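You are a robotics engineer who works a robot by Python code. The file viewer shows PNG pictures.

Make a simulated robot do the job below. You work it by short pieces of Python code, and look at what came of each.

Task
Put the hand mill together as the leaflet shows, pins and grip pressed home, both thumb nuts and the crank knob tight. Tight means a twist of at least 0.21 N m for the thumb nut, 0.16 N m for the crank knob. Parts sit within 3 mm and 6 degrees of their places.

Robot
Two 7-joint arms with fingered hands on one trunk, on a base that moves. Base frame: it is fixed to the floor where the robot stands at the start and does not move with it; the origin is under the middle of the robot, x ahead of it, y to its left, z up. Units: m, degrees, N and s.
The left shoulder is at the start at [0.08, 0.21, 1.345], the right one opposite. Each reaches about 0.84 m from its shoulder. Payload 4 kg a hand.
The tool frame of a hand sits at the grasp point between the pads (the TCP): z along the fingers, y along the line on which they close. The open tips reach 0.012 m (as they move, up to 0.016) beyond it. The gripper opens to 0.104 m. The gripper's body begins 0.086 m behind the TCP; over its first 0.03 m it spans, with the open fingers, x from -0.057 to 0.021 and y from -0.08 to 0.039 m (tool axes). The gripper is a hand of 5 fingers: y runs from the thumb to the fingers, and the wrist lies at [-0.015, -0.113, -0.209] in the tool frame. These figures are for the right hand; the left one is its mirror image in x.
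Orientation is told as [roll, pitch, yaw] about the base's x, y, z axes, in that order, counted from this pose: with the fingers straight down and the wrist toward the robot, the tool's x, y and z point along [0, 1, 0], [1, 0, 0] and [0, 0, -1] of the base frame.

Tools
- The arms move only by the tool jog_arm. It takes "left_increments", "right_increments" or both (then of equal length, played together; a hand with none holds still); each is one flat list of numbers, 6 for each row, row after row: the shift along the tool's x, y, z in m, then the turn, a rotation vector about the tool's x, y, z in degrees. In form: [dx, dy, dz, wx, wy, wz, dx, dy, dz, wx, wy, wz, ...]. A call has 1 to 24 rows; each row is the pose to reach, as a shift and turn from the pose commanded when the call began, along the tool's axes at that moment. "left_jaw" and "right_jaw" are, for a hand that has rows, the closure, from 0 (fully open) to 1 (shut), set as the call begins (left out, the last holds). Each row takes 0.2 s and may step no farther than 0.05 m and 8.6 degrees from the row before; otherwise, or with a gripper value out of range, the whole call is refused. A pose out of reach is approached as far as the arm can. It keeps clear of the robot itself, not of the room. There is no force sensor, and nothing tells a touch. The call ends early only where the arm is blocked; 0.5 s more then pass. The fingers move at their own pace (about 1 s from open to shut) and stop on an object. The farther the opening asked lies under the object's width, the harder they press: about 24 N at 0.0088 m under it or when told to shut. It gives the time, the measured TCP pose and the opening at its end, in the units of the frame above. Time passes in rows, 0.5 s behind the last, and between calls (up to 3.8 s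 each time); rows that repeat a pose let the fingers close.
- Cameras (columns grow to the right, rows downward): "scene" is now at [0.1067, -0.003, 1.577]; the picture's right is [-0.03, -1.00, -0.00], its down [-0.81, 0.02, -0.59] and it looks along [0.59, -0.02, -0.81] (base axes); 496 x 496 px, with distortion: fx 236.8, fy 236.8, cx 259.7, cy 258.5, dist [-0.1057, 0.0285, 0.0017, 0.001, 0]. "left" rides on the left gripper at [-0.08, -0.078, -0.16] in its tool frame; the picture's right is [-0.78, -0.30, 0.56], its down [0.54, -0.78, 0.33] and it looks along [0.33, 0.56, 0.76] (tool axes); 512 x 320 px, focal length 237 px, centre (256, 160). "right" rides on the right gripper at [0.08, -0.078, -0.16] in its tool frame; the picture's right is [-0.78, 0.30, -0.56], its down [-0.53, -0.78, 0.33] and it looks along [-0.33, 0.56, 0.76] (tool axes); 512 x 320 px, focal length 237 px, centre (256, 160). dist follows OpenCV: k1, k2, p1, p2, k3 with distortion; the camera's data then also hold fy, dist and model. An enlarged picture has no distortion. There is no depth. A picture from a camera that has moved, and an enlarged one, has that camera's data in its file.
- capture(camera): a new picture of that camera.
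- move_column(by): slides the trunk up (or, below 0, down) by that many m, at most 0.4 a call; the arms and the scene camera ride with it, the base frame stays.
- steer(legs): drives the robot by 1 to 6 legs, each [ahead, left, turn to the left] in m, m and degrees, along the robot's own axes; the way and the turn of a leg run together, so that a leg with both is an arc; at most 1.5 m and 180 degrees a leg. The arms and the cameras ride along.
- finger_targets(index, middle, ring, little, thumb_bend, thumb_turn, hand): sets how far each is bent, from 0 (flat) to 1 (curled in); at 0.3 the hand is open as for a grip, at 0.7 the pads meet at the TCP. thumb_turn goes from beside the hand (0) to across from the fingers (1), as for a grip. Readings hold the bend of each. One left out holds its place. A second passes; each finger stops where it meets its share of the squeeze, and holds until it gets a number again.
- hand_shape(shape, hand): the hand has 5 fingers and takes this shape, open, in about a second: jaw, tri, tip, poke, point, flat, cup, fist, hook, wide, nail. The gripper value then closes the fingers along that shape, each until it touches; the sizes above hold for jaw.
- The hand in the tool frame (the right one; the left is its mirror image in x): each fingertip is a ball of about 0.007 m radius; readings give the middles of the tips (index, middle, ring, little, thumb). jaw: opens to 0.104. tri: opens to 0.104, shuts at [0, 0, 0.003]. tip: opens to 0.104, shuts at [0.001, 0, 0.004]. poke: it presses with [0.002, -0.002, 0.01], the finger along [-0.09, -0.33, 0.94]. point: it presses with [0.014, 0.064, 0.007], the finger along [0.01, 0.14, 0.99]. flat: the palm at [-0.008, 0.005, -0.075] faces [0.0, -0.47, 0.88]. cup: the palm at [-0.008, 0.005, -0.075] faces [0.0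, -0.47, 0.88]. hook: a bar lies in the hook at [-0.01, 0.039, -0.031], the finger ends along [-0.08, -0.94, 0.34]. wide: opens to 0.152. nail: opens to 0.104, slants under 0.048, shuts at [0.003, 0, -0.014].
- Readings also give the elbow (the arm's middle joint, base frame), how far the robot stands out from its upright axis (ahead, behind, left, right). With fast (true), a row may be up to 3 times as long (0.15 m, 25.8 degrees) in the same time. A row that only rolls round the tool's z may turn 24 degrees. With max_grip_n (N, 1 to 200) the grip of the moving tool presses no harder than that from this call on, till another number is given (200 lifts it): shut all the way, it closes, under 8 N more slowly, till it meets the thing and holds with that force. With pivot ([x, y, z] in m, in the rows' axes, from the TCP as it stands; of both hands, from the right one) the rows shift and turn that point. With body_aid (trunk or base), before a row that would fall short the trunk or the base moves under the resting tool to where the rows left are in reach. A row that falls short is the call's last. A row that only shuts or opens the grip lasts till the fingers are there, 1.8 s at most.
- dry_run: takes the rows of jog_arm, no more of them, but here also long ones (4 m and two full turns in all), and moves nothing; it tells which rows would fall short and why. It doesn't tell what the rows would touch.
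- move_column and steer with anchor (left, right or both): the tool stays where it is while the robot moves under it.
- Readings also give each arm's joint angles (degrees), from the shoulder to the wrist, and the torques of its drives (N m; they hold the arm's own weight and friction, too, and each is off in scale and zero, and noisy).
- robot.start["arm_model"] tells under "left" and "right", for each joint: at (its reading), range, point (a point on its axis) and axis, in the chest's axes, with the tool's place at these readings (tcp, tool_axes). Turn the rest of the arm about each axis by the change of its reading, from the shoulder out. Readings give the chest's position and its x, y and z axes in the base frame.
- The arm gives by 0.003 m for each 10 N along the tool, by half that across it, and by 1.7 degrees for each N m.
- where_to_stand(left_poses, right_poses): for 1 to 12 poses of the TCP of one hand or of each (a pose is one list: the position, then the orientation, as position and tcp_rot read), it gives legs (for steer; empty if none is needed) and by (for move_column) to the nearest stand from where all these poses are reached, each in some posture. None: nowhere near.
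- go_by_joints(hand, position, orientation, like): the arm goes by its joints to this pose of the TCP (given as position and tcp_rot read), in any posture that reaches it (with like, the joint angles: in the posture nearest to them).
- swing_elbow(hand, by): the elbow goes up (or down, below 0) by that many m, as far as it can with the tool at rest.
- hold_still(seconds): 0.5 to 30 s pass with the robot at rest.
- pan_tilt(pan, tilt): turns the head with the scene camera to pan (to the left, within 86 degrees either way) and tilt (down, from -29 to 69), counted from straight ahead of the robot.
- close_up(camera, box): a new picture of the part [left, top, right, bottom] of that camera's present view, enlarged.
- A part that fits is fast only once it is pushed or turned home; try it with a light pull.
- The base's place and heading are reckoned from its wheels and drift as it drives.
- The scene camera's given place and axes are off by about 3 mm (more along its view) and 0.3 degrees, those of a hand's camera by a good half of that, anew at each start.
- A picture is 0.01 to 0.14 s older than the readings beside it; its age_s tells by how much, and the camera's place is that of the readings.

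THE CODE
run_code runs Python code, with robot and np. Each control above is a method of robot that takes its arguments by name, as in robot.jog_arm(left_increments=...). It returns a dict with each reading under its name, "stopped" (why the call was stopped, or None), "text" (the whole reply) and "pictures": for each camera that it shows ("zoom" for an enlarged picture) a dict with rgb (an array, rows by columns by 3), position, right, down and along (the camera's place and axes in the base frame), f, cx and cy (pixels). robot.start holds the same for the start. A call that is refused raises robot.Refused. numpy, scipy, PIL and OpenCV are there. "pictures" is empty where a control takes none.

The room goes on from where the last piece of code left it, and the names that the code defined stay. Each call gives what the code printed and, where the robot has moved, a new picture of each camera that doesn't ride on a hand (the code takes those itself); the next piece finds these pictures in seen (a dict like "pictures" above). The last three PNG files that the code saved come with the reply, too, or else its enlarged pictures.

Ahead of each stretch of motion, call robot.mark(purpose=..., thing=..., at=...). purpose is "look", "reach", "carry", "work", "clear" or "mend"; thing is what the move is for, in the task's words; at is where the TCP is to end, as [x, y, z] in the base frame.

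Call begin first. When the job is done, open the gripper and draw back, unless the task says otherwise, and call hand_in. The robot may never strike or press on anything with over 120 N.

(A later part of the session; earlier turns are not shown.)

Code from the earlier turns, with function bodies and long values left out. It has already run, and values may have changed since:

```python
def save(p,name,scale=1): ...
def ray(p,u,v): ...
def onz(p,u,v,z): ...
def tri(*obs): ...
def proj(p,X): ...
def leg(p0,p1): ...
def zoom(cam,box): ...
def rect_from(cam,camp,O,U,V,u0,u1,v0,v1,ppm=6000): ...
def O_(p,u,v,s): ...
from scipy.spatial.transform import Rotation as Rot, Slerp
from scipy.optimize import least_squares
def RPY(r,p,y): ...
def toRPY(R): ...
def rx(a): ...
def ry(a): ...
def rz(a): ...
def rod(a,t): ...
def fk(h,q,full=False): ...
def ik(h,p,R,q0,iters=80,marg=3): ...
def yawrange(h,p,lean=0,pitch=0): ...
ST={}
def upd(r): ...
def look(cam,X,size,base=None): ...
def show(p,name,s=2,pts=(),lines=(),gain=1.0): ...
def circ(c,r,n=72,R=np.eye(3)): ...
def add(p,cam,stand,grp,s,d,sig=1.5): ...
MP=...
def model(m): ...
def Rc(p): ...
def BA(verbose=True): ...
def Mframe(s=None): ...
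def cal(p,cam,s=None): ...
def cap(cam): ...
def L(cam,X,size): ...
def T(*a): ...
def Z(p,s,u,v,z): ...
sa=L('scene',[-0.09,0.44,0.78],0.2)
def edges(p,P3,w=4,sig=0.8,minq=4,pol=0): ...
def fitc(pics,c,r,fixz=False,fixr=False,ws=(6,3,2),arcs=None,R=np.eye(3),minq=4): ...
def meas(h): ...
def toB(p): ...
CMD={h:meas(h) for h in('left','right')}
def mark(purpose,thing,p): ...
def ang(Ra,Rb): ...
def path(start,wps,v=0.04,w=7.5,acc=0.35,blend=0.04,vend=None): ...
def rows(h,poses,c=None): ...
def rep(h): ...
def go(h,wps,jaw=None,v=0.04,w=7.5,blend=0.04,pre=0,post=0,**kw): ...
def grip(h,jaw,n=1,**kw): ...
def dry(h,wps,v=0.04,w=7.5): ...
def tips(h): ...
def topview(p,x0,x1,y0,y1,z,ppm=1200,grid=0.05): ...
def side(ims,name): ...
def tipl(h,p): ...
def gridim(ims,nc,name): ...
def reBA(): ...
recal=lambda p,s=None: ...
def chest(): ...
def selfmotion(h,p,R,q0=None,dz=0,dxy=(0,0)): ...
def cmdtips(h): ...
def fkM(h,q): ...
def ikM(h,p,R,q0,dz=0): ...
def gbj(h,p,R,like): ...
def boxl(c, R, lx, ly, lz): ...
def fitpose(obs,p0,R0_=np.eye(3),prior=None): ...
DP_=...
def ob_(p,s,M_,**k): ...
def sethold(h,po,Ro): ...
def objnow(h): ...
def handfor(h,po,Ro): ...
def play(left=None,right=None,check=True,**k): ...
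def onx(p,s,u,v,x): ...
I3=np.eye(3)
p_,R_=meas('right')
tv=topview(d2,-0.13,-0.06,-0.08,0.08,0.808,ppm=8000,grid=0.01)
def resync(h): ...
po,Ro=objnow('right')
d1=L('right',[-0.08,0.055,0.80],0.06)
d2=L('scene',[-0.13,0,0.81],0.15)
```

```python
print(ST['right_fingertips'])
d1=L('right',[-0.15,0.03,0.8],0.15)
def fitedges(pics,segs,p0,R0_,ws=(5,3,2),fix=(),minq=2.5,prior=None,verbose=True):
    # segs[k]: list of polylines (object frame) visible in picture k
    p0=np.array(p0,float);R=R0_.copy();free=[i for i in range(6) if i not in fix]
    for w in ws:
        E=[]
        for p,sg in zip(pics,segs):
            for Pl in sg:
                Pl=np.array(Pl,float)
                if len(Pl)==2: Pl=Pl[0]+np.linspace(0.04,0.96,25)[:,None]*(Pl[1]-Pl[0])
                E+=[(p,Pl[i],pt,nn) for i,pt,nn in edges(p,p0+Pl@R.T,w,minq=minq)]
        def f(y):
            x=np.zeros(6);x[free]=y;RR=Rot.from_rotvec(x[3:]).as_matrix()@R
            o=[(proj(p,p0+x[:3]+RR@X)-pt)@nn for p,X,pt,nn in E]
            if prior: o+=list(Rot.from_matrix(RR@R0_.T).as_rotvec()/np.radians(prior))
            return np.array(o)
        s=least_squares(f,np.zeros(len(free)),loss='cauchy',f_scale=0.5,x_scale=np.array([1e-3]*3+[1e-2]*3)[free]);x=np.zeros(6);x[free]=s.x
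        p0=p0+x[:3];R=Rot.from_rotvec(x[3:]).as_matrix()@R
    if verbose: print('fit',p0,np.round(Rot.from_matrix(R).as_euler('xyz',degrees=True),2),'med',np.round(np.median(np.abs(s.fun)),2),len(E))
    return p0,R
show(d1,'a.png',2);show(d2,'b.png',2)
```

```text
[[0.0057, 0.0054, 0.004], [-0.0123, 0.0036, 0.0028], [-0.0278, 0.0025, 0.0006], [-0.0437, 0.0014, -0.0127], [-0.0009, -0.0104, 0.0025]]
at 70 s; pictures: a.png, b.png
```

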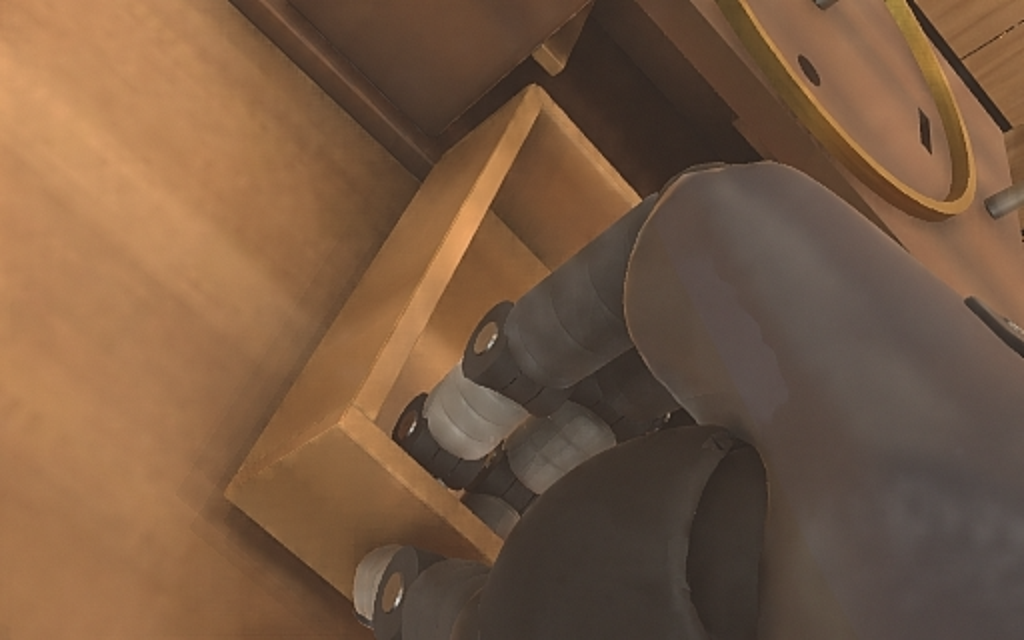

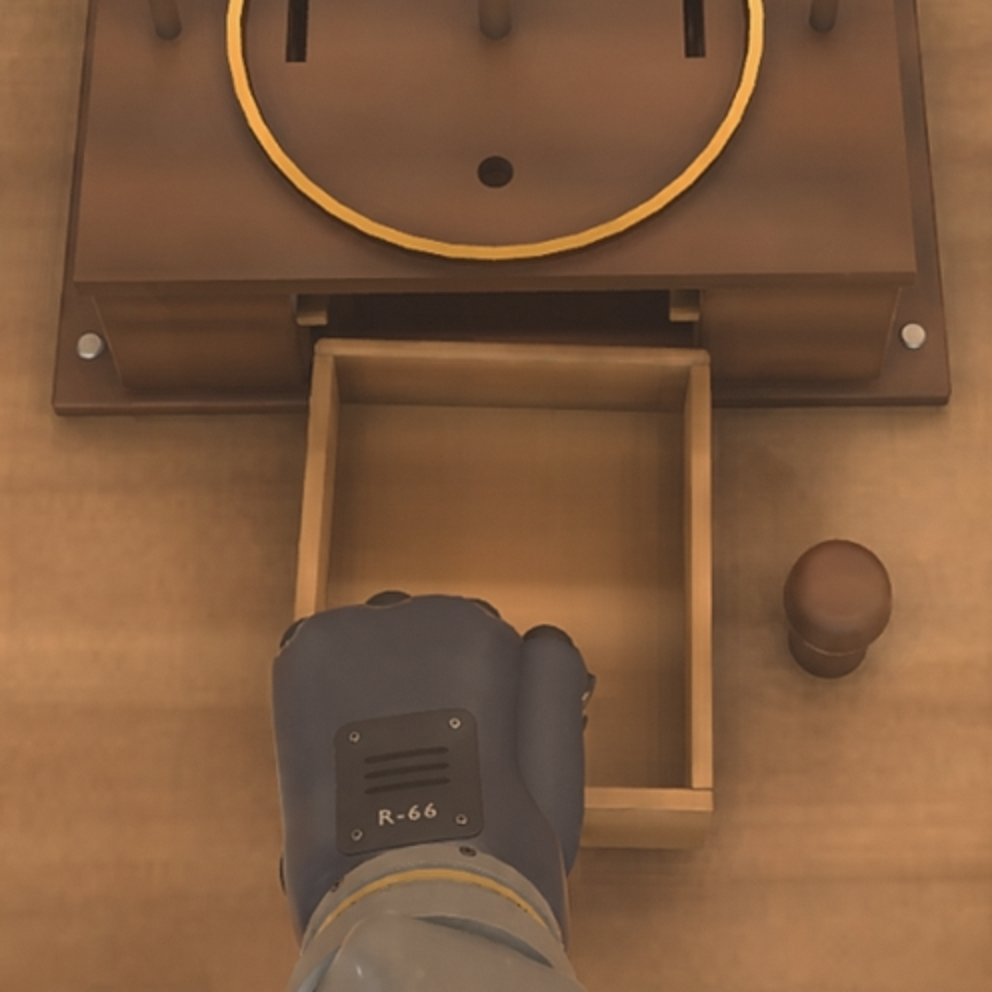

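```python
DW=0.0589
DP_=dict(FLs=(0.006,DW,0),FL=(0,DW,0),FLb=(0,DW,-0.037),BLs=(0.1316,DW,0),BRs=(0.1316,-DW,0),FR=(0,-DW,0),FRs=(0.006,-DW,0))
po,Ro=fitpose(ob_(d1,2,DP_,FLs=(351,404),FL=(339,424),FLb=(224,494),BLs=(524,94))+ob_(d2,2,DP_,BLs=(313,353),BRs=(711,364),FRs=(713,789),FR=(714,810)),[-0.22,0,0.81])
print('rear',po+Ro@[0.137,DW,0],po+Ro@[0.137,-DW,0])
sethold('right',po,Ro);resync('right')
Rt=rz(0.3)
go('right',[handfor('right',[-0.2215,0.0001,0.8078],Rt),handfor('right',[-0.2185,0.0001,0.8078],Rt),handfor('right',[-0.209,0.0001,0.8076],Rt)],v=0.003,w=1.5,blend=0.001,post=1)
po,Ro=objnow('right');print(po,Rot.from_matrix(Ro).as_euler('xyz',degrees=True))
d1=L('right',[-0.08,0.055,0.80],0.06);d2=L('scene',[-0.13,0,0.81],0.15)
topview(d2,-0.13,-0.06,-0.08,0.08,0.808,ppm=8000,grid=0.01).save('a.png');show(d1,'b.png',1.5,pts=[po+Ro@np.array(v) for v in DP_.values()])
```

```text
pose [-0.2184  0.0009  0.8079] [ 1.88  1.22 -2.01] res [ 0.1  0.  -0.7  2.8  3.  -1.   1.2  1.1  0.8 -0.1 -2.   2.5 -2.  -1.8
 -2.9 -0.8]
rear [-0.0794  0.0549  0.8069] [-0.0836 -0.0627  0.8031]
R [-0.2047  0.0281  0.7957] [-5.2 -8.9  9.4] err mm [-1.1 -0.5  1.5] deg [-0.3 -0.2  0.1] w 0.0001 elb [-0.58 -0.16  1.08]
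[-0.2101 -0.0003  0.8093] [-0.2948 -0.2337  0.4202]
at 73 s; pictures: scene, a.png, b.png
```

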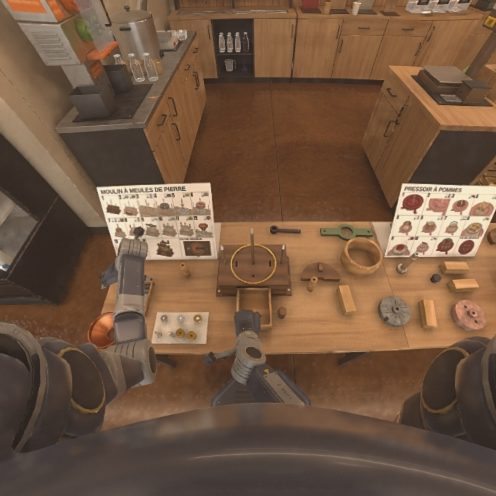

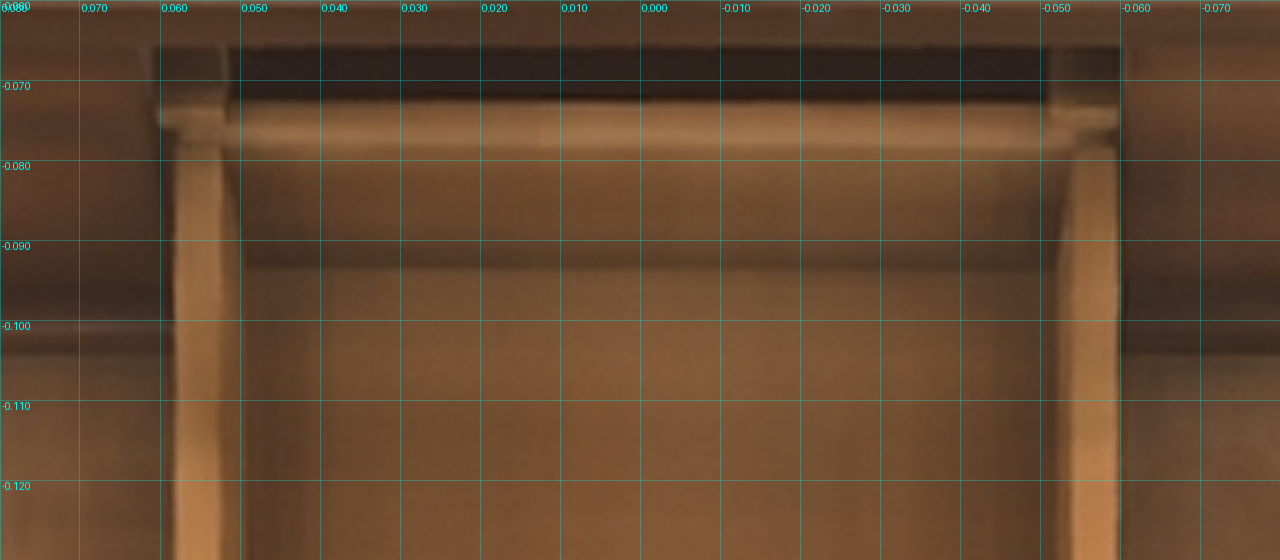

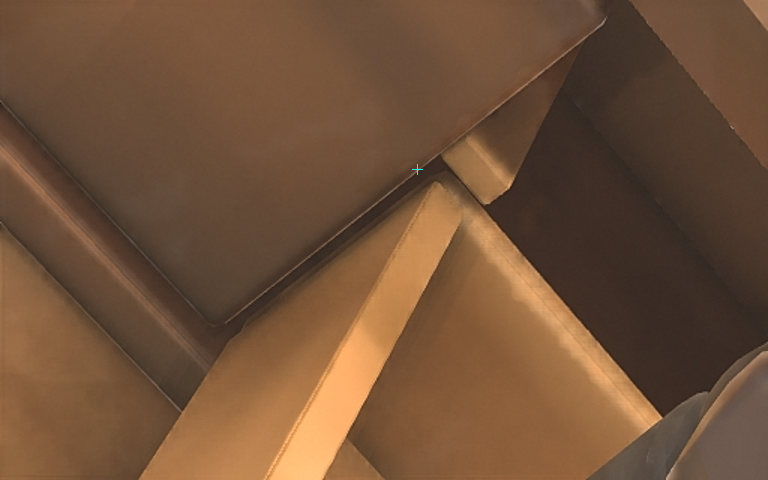

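```python
p_,R_=CMD['right']
go('right',[(p_+[0.057,0.0003,-0.0005],R_)],v=0.012)
mark('clear','drawer',p_+[0.04,0,0.04])
grip('right',0.76)
d2=L('scene',[-0.11,0,0.81],0.15);d1=cap('right')
side([show(d1,None,1.6),show(d2,None,1.2)],'a.png')
```

```text
R [-0.1468  0.0285  0.7969] [-5.2 -8.9  9.4] err mm [-0.2 -0.4  3.2] deg [-0.3 -0.2  0.1] w 0.0001 elb [-0.53 -0.15  1.07]
R [-0.1468  0.0284  0.7973] [-5.2 -9.   9.4] err mm [-0.2 -0.5  3.6] deg [-0.3 -0.3  0.1] w 0.0257 elb [-0.53 -0.15  1.07]
at 76 s; pictures: scene, a.png
```

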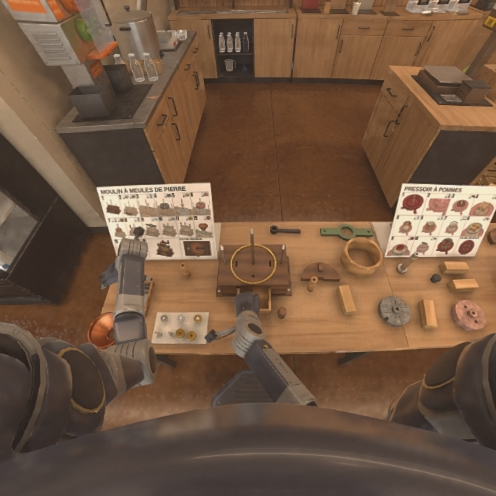

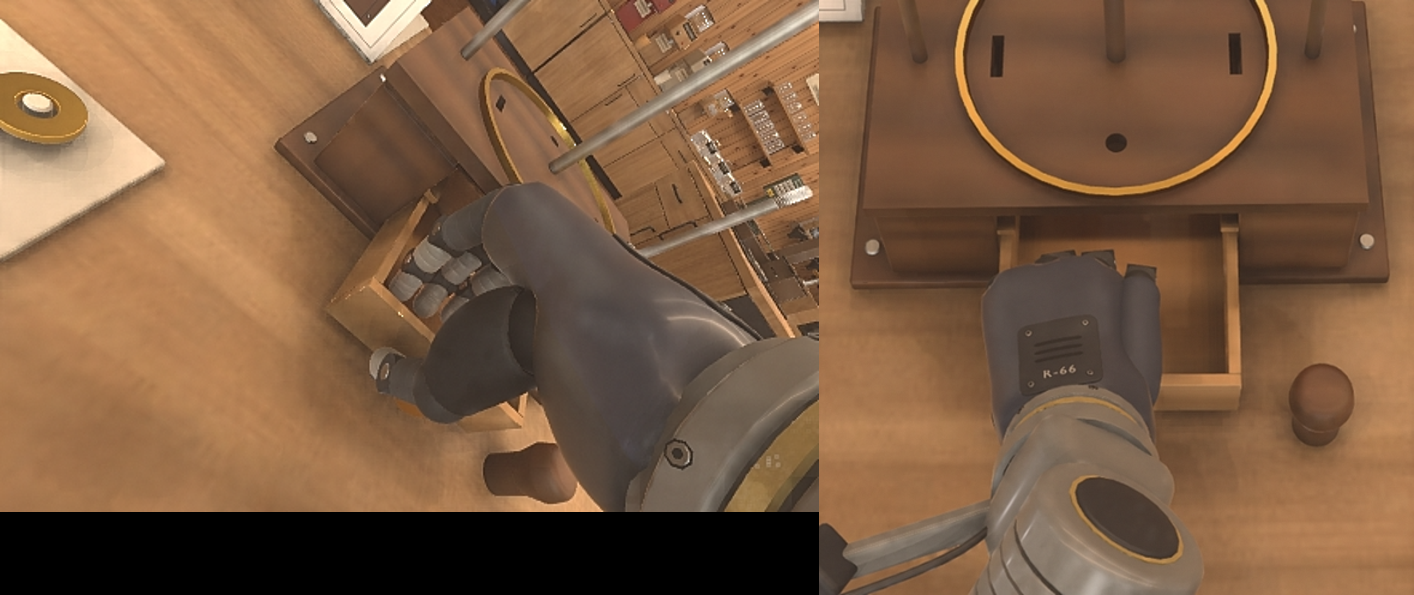

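```python
print(ST['chest position'],ST['right_joint angles'],cmdtips('right')-tips('right'))
resync('right');p_,R_=CMD['right']
RP=RPY(0,-36,0);tipm=np.array([-0.011,0.007,0.004])
def pushpose(xface,z,y=0.0,R=RP,tip=tipm): return (np.array([xface-0.007,y,z])-R@tip,R)
go('right',[(p_+[-0.002,0,0.033],R_),(p_+[-0.03,-0.005,0.04],RPY(-2,-20,5))],v=0.02,quiet=True)
mark('work','drawer',pushpose(-0.0985,0.788)[0])
go('right',[(pushpose(-0.195,0.815)),pushpose(-0.186,0.788)],jaw=0.98,v=0.015,post=1,max_grip_n=24)
print(tips('right'))
d2=L('scene',[-0.13,0,0.80],0.15);d1=L('right',[-0.165,0,0.79],0.12)
side([show(d1,None,1.6,lines=tipl('right',d1)),show(d2,None,1.2)],'a.png')
```

```text
[1.2079, -0.1813, 1.3448] [51.5, -22.7, -79.3, 73.1, -64.0, -35.3, 50.2] [[-0.0008  0.0002 -0.0023]
 [-0.0013  0.0004 -0.0021]
 [-0.0011  0.0005 -0.0023]
 [-0.0008  0.0007 -0.0028]
 [-0.0012 -0.0002 -0.0018]]
R [-0.2014  0.0117  0.7846] [  0.  -35.8   0.3] err mm [-0.4  0.7 -2.5] deg [-0.   0.2  0.3] w 0.0017 elb [-0.54 -0.22  1.06]
[[-0.192   0.0177  0.7856]
 [-0.1929  0.0014  0.7858]
 [-0.1944 -0.0153  0.7904]
 [-0.2002 -0.0312  0.8003]
 [-0.2073  0.0117  0.7772]]
at 80 s; pictures: scene, a.png
```

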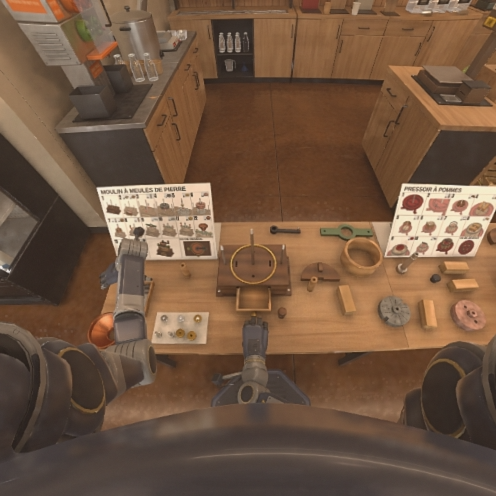

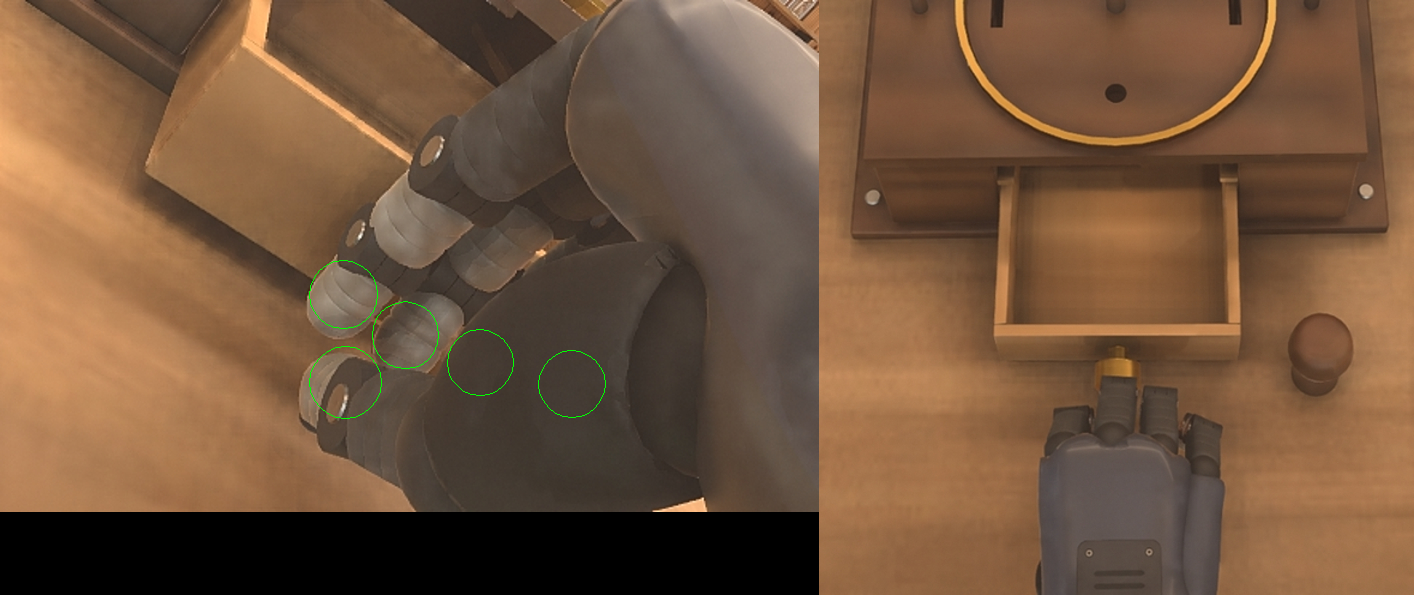

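```python
go('right',[pushpose(-0.102,0.7895)],v=0.015,post=1)
print(tips('right')[1])
d2=L('scene',[-0.09,0,0.80],0.13);d1=L('right',[-0.085,0.04,0.79],0.08)
ox=-MP['ox']
side([show(d1,None,1.6),topview(d2,-0.11,-0.06,-0.08,0.08,0.806,ppm=6000,grid=0.01)],'a.png')
```

```text
R [-0.117   0.0118  0.7868] [  0.  -35.8   0.3] err mm [-0.   0.8 -1.8] deg [-0.   0.2  0.3] w 0.0023 elb [-0.5  -0.2   1.05]
[-0.1085  0.0015  0.788 ]
at 82 s; pictures: scene, a.png
```

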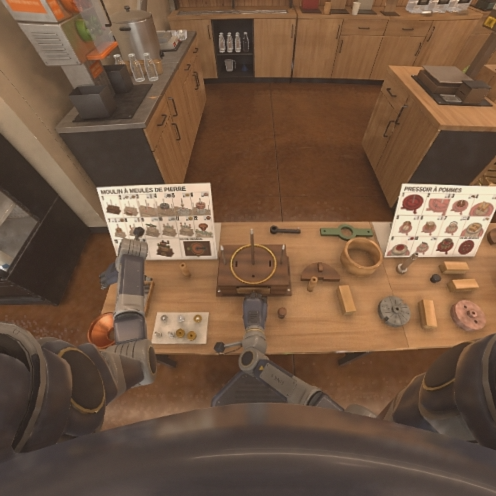

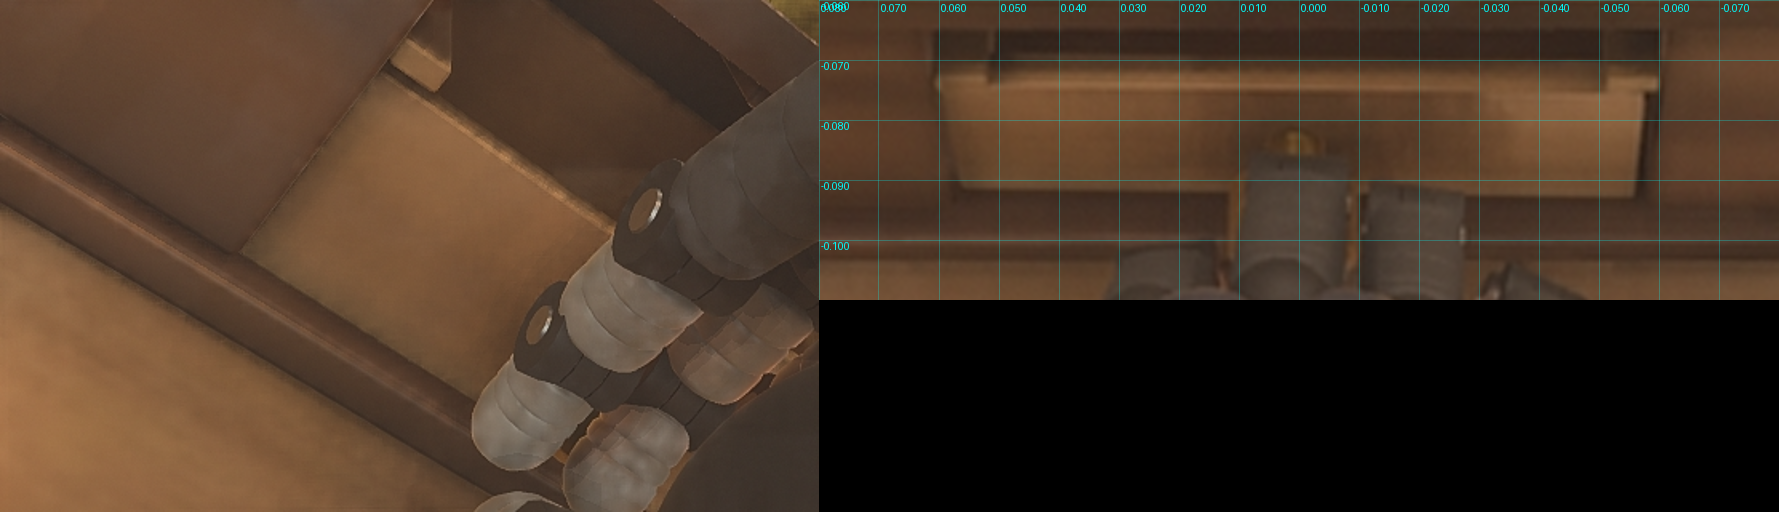

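```python
print(Z(d1,1.6,387,76,0.806),Z(d1,1.6,608,235,0.806),Z(d1,1.6,245,254,0.769),Z(d1,1.6,470,402,0.769))
print('wall foot',Z(d1,1.6,238,254,0.769),Z(d1,1.6,5,117,0.769))
lf=L('scene',[0.1,0.2,0.81],0.1);show(lf,'a.png',2)
```

```text
[-0.0646  0.0564  0.806 ] [-0.0664  0.0099  0.806 ] [-0.072   0.0582  0.769 ] [-0.0745  0.0119  0.769 ]
wall foot [-0.0733  0.0594  0.769 ] [-0.0756  0.1003  0.769 ]
at 82 s; pictures: a.png
```

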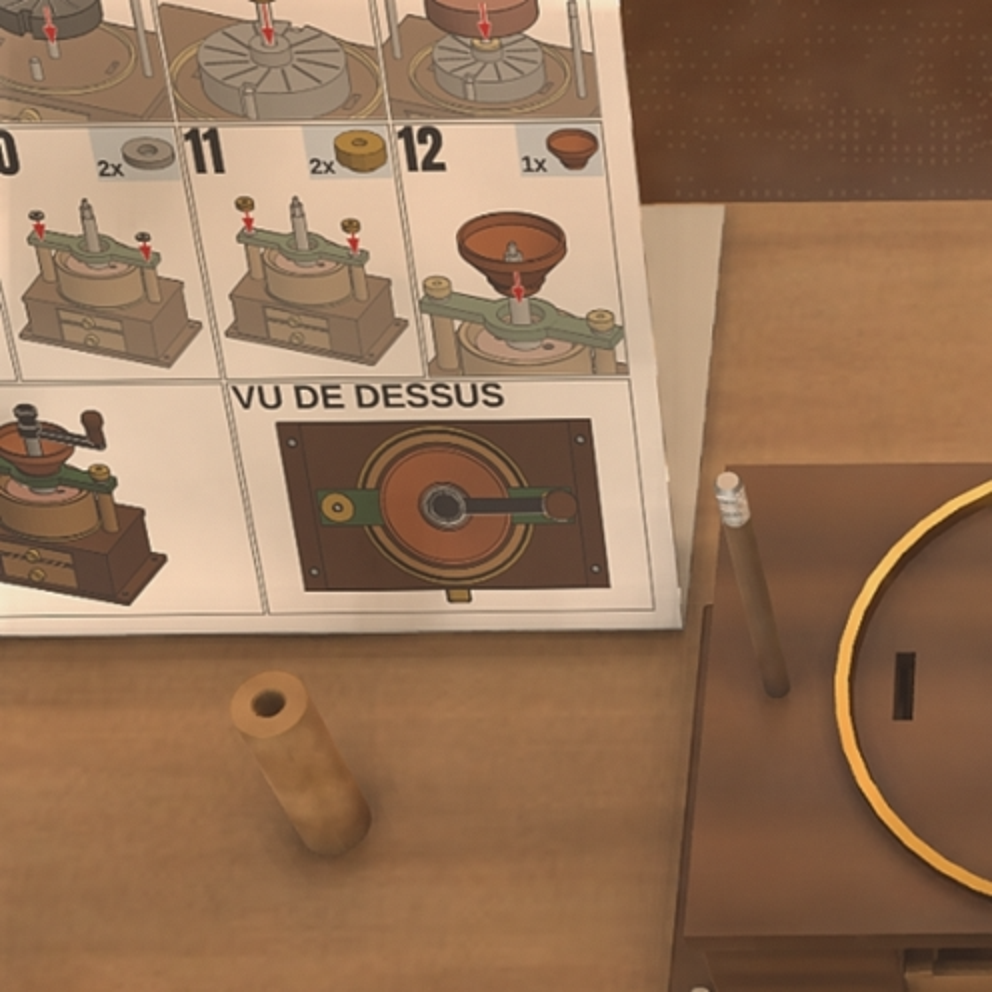

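```python
def cmdsync(h):
    A=np.array(ST[h+'_fingertips']);B=cmdtips(h);p,R=CMD[h]
    d=(B-(p+A@R.T)).mean(0);CMD[h]=(p+d,R);return d
mark('clear','drawer',[-0.17,-0.26,0.93])
p_,R_=CMD['right']
go('right',[(p_+[-0.05,0,0.02],R_),([-0.185,-0.08,0.89],RPY(0,-20,10)),([-0.17,-0.26,0.94],RPY(0,0,25))],jaw=0.3)
print(cmdsync('right'),ST['right_joint angles'])
s1=L('left',[-0.08,0.44,0.78],0.15);s2=L('scene',[-0.09,0.44,0.78],0.15);d2=L('scene',[-0.09,0,0.80],0.13)
side([show(s1,None,2),show(s2,None,1.3)],'a.png');topview(d2,-0.11,-0.06,-0.08,0.08,0.7885,ppm=6000,grid=0.01).save('b.png')
```

```text
R [-0.1686 -0.2606  0.9385] [ 0.1  0.  25.3] err mm [ 1.4 -0.6 -1.5] deg [0.1 0.  0.3] w 0.0742 elb [-0.56 -0.36  1.1 ]
[-0.0003  0.     -0.003 ] [-54.8, -33.6, 55.9, 116.5, 40.7, -60.5, -22.2]
at 86 s; pictures: scene, a.png, b.png
```

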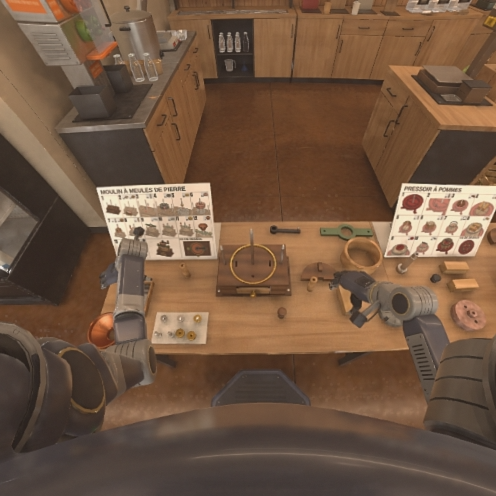

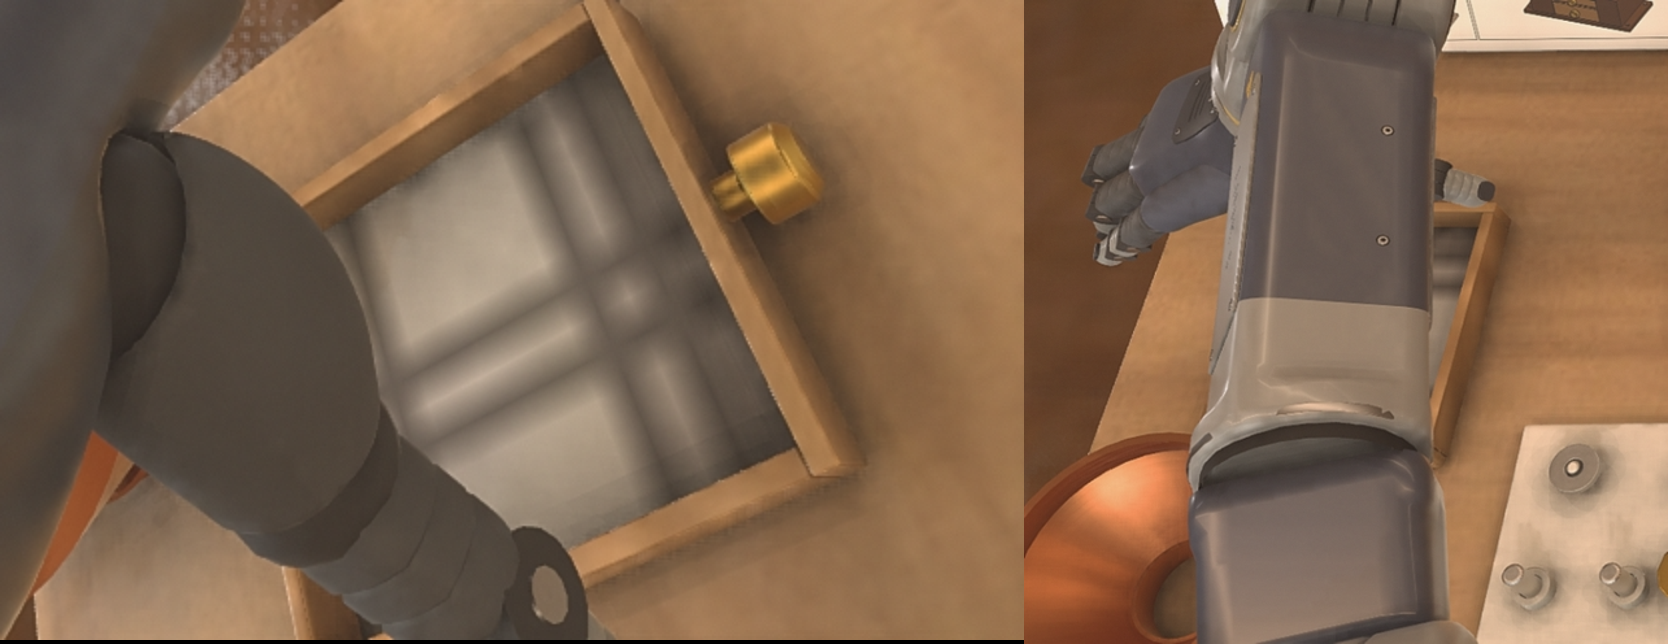

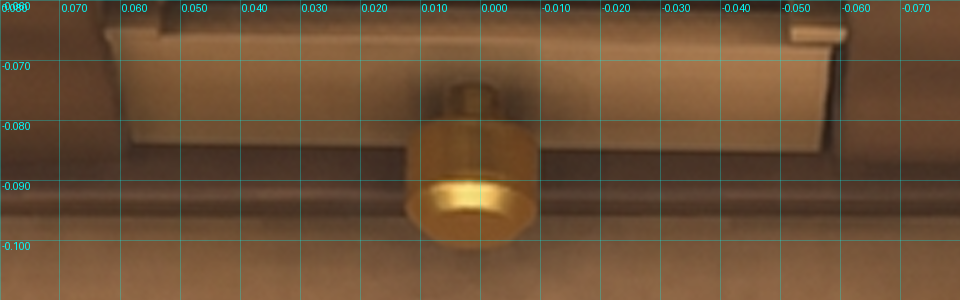

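```python
sa_=recal(sa)
A_=T((sa_,2,729,323),(s1,2,808,474));B_=T((sa_,2,389,321),(s1,2,586,5));print(A_,B_)
zs_=(A_[0][2]+B_[0][2])/2;C_=Z(sa_,2,632,683,zs_);D_=Z(sa_,2,263,681,zs_);print(C_,D_)
mid=(A_[0]+B_[0])/2;dv=(C_+D_)/2-mid;yaw=np.degrees(np.arctan2(dv[1],dv[0]));print(mid,yaw)
dv/=np.linalg.norm(dv);gs=mid+dv*0.020;gs[2]=0.7735
RS=RPY(0,0,yaw-90);print(gs,cmdsync('left'))
mark('reach','sieve',gs)
go('left',[(gs+[0,0,0.03],RS),(gs,RS)],v=0.02,post=1)
grip('left',1.0,max_grip_n=14)
print(ST['left_fingertips']);print(tips('left'))
show(cap('left'),'a.png',1.6)
```

```text
(array([-0.0333,  0.3856,  0.7783]), [0.0002, 0.0002]) (array([-0.0305,  0.5028,  0.7772]), [0.0004, 0.0004])
[-0.1591  0.3874  0.7777] [-0.1569  0.5047  0.7777]
[-0.0319  0.4442  0.7777] 179.15972546866035
[-0.0519  0.4445  0.7735] [-0.0003 -0.0003  0.0003]
L [-0.0525  0.4444  0.7742] [ 0.1  0.  89.1] err mm [-0.6 -0.1  0.7] deg [ 0.   0.1 -0.1] w 0.1405 elb [-0.35  0.26  1.07]
L [-0.0509  0.4441  0.7724] [ 0.1  0.  89.1] err mm [ 1.  -0.4 -1.1] deg [ 0.   0.1 -0.1] w 0.1182 elb [-0.35  0.26  1.07]
[[-0.0059, 0.0637, 0.0008], [0.0112, 0.0628, 0.0024], [0.0284, 0.0639, -0.0006], [0.0429, 0.0532, -0.0175], [-0.0011, -0.0662, -0.0019]]
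[[-0.044   0.5077  0.7716]
 [-0.0611  0.5071  0.77  ]
 [-0.0783  0.5084  0.773 ]
 [-0.0929  0.498   0.79  ]
 [-0.0509  0.3779  0.7743]]
at 90 s; pictures: scene, a.png
```

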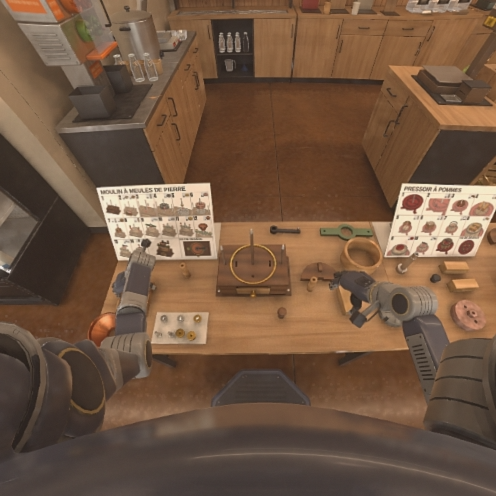

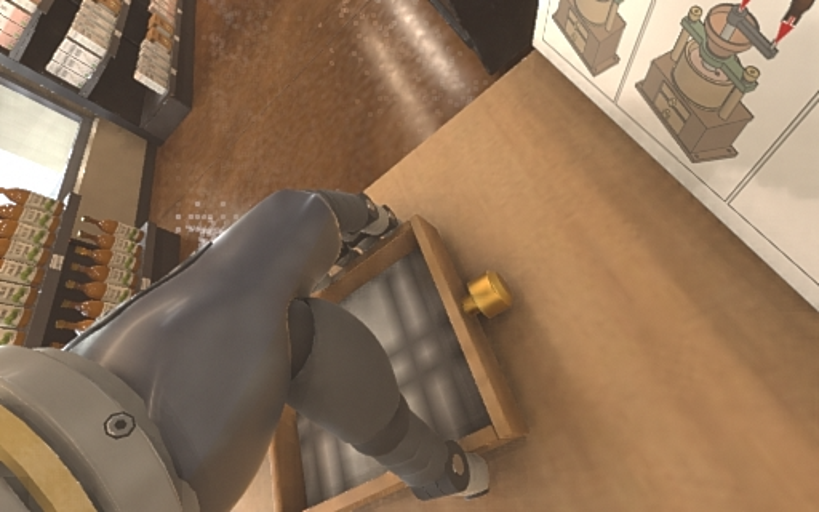

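```python
za_=zoom('left',[320,0,512,120]);save(za_,'c.png',2)
Rs_=rz(yaw);sethold('left',np.r_[(mid-dv*0.006)[:2],0.7777],Rs_)
SP_={k:(v[0],v[1],max(v[2],-0.017)) for k,v in DP_.items()}
wf=handfor('left',[-0.233,0,0.8335],I3);print(wf[0],toRPY(wf[1]))
mark('carry','sieve',wf[0])
go('left',[(gs+[0,0,0.10],RS),([-0.12,0.34,0.89],RPY(0,0,25)),([-0.19,0.17,0.89],RPY(0,0,-45)),(wf[0]+[0,0.0,0.05],wf[1]),wf],w=8.2,post=1)
print(ST['left_joint angles'])
po,Ro=objnow('left')
d1=L('left',[-0.16,0.0,0.83],0.19);d2=L('scene',[-0.15,0,0.83],0.18)
show(d1,'a.png',2,pts=[po+Ro@np.array(v) for v in SP_.values()]);show(d2,'b.png',2,pts=[po+Ro@np.array(v) for v in SP_.values()])
```

```text
[-0.208   0.0004  0.8282] [  0.1      0.     -90.0612]
L [-0.2075  0.0002  0.8285] [ -0.3   0.  -90.1] err mm [ 0.4 -0.2  0.3] deg [ 0.   0.4 -0. ] w 0.1111 elb [-0.48  0.19  1.05]
[19.5, -5.0, -32.4, 88.6, 34.1, -77.4, -82.3]
at 97 s; pictures: scene, c.png, a.png, b.png
```

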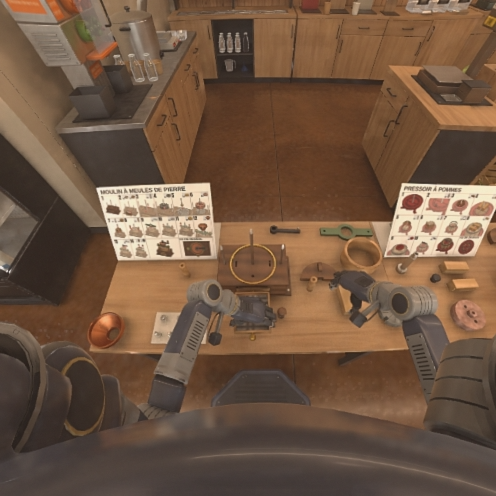

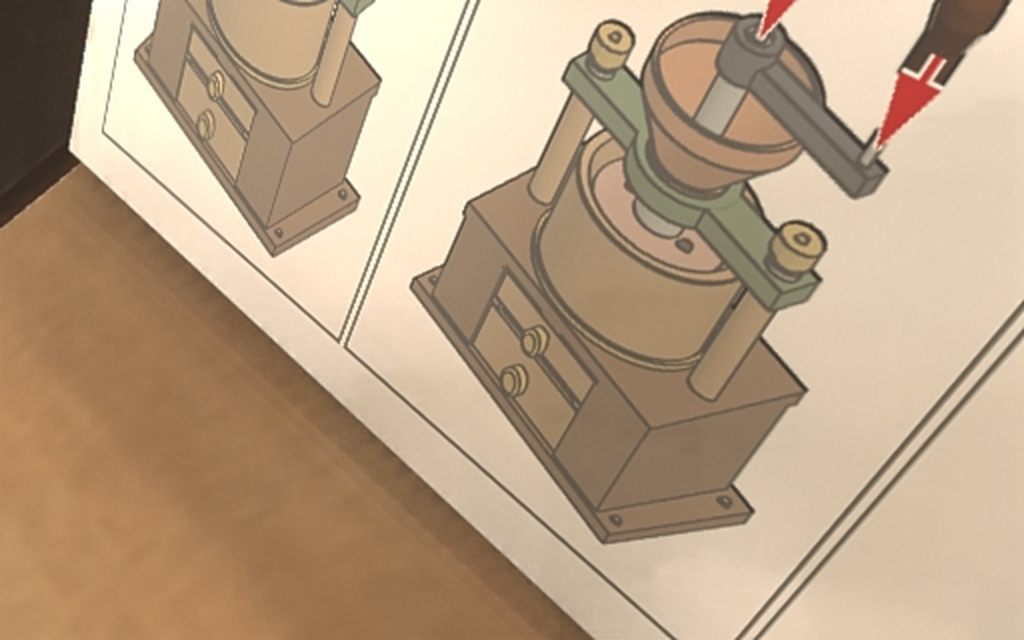

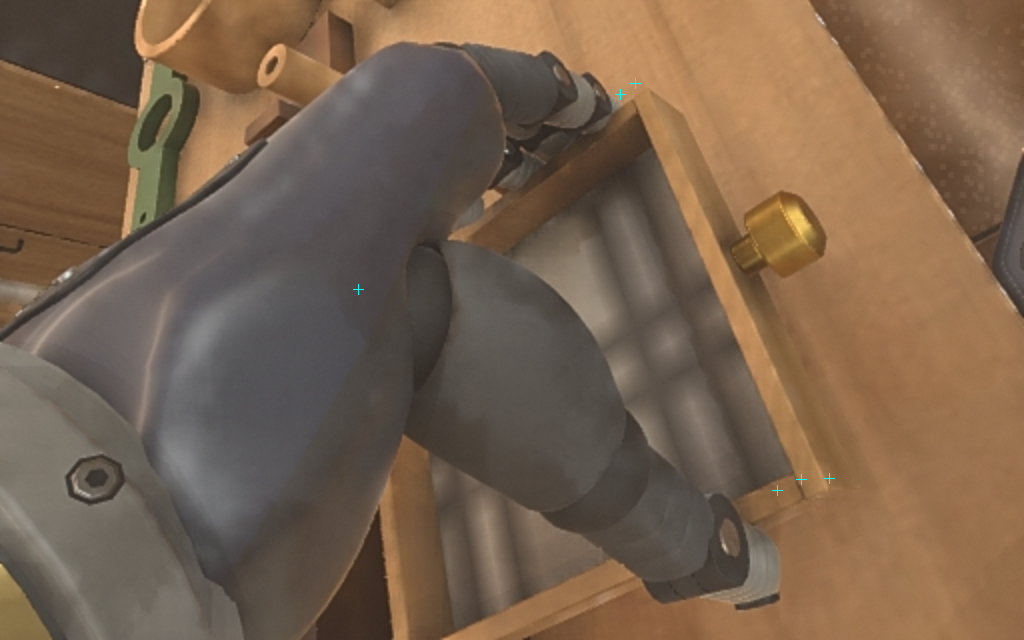

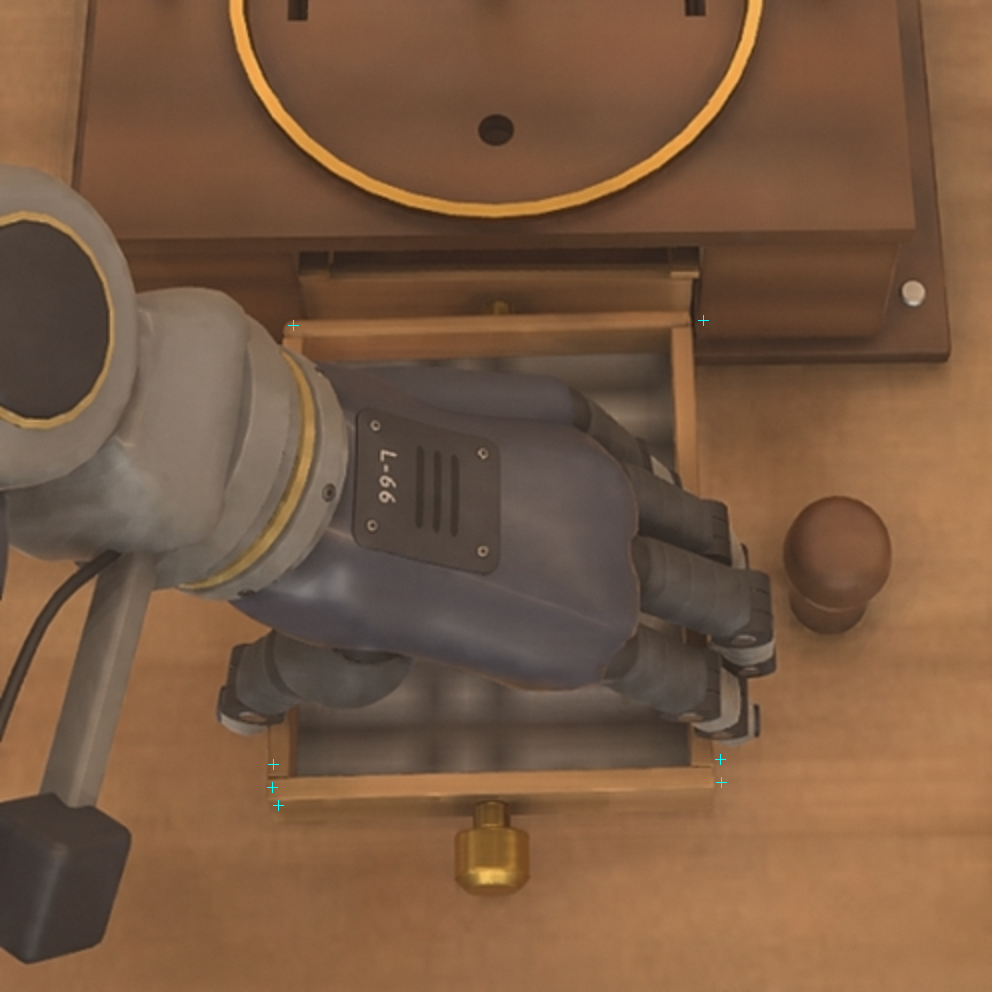

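```python
po,Ro=fitpose(ob_(d1,2,SP_,FLs=(804,499),FL=(828,491),FRs=(633,101),FR=(648,90))+ob_(d2,2,SP_,FLs=(268,777),FL=(267,800),FRs=(714,766),FR=(715,788),BLs=(283,336),BRs=(693,325)),[-0.23,0,0.83])
d3=L('right',[-0.09,-0.058,0.825],0.06);d4=L('left',[-0.09,0.058,0.825],0.06)
sl=boxl(po,Ro,0.137,0.1178,0.017);ox=-0.0765
gl=[[(ox,y0,z),(ox,y1,z)] for z in(0.8145,0.84) for y0,y1 in((-0.06,-0.05),(0.05,0.06))]
side([show(d3,None,1.7,lines=sl+gl),show(d4,None,1.7,lines=sl+gl)],'a.png')
```

```text
pose [-0.2338  0.0022  0.8281] [-2.47 -1.2   0.18] res [-1.9 -0.9 -2.1 -3.3 -1.6  1.6 -1.2  1.7 -0.7  1.9 -0.6  2.  -3.4  0.8
 -3.4  1.9  2.2  0.7  0.1 -1.4]
at 97 s; pictures: a.png
```

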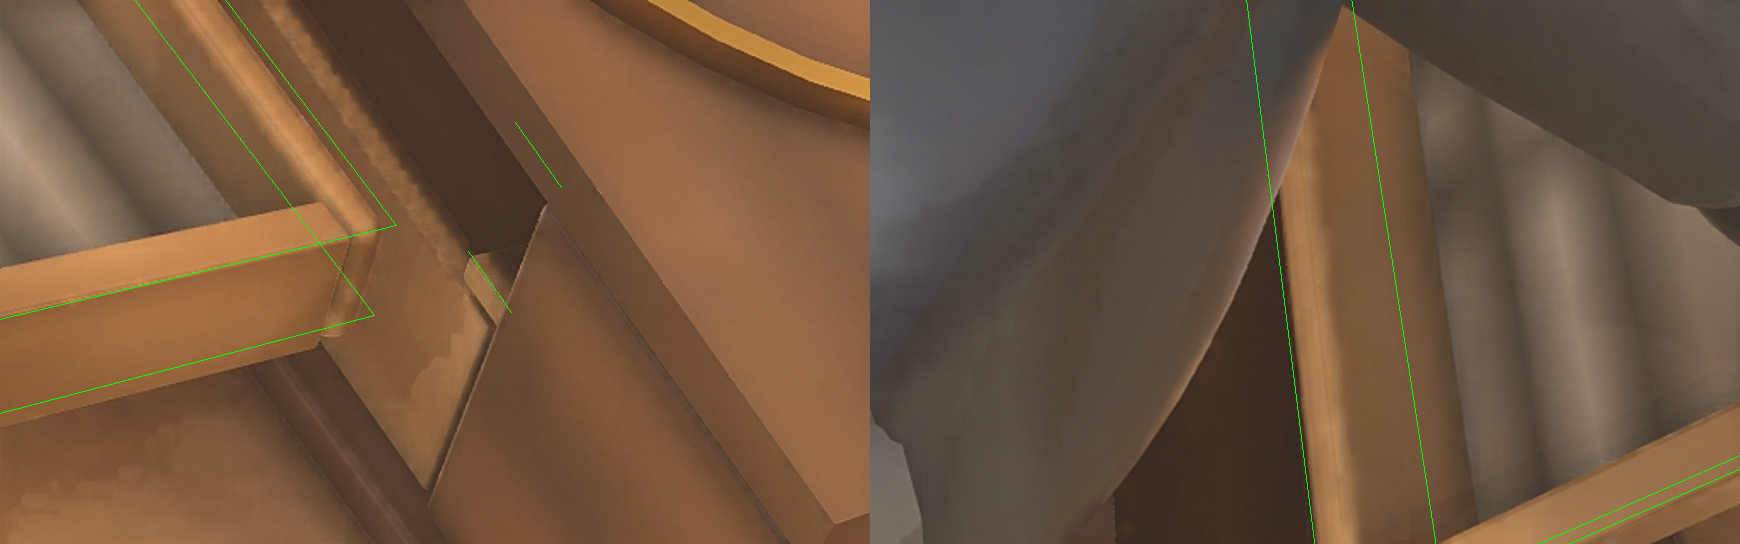

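```python
po,Ro=fitpose(ob_(d1,2,SP_,FLs=(804,499),FL=(828,491),FRs=(633,101),FR=(648,90))+ob_(d2,2,SP_,FLs=(268,777),FL=(267,800),FRs=(714,766),FR=(715,788),BLs=(283,336),BRs=(693,325))+ob_(d3,1.7,SP_,BRs=(351,237)),[-0.23,0,0.83])
def ony(p,s,u,v,y):
    o,d=ray(p,(u+0.5)/s-0.5,(v+0.5)/s-0.5);return o+d*(y-o[1])/d[1]
br=po+Ro@SP_['BRs'];print(br,po+Ro@SP_['BLs'],ony(d3,1.7,351,237,br[1]),ony(d3,1.7,319,346,br[1]))
print('wall top',ony(d3,1.7,547,207,-0.0606),'foot',ony(d3,1.7,430,505,-0.0606),'rail',ony(d3,1.7,470,256,-0.0508),ony(d3,1.7,464,279,-0.0508),'plate lower edge',onx(d3,1.7,480,105,-0.0828),onx(d3,1.7,530,100,-0.0828))
```

```text
pose [-0.2341  0.0023  0.829 ] [-1.93 -0.75  0.27] res [-2.  -0.9 -2.2 -3.5 -1.4  1.1 -1.   1.1 -1.7  2.4 -1.6  2.4 -3.6  1.4
 -3.7  2.5  0.9  1.7 -1.   0.3  2.8  0.1]
[-0.1023 -0.0559  0.8327] [-0.1028  0.0618  0.8287] [-0.1027 -0.0559  0.8328] [-0.1025 -0.0559  0.811 ]
wall top [-0.0783 -0.0606  0.8374] foot [-0.0783 -0.0606  0.7701] rail [-0.0768 -0.0508  0.8147] [-0.0764 -0.0508  0.8096] plate lower edge [-0.0828 -0.0497  0.8443] [-0.0828 -0.0564  0.8532]
at 97 s; pictures: none, as the robot has not moved
```

```python
sethold('left',po,Ro);print(cmdsync('left'))
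go('left',[handfor('left',[-0.230,0.0002,0.8372],I3),handfor('left',[-0.220,0.0002,0.8372],I3)],v=0.006,w=2,blend=0.002,post=2)
po,Ro=objnow('left');print(po,Rot.from_matrix(Ro).as_euler('xyz',degrees=True))
d3=L('right',[-0.085,-0.0,0.825],0.09);d2=L('scene',[-0.15,0,0.83],0.18)
sl=boxl(po,Ro,0.137,0.1178,0.0215)
show(d3,'a.png',2.5,pts=[po+Ro@np.array(v) for v in SP_.values()]);topview(d2,-0.11,-0.06,-0.08,0.08,0.837,ppm=8000,grid=0.01).save('b.png')
```

```text
[0.0005 0.0005 0.0001]
L [-0.1943 -0.0015  0.8355] [ -0.9   2.1 -90.3] err mm [-0.9  0.5 -0.8] deg [ 0.2 -0.2  0.1] w 0.1108 elb [-0.46  0.19  1.05]
[-0.2209  0.0007  0.8363] [ 0.1709 -0.1634  0.0653]
at 98 s; pictures: scene, a.png, b.png
```

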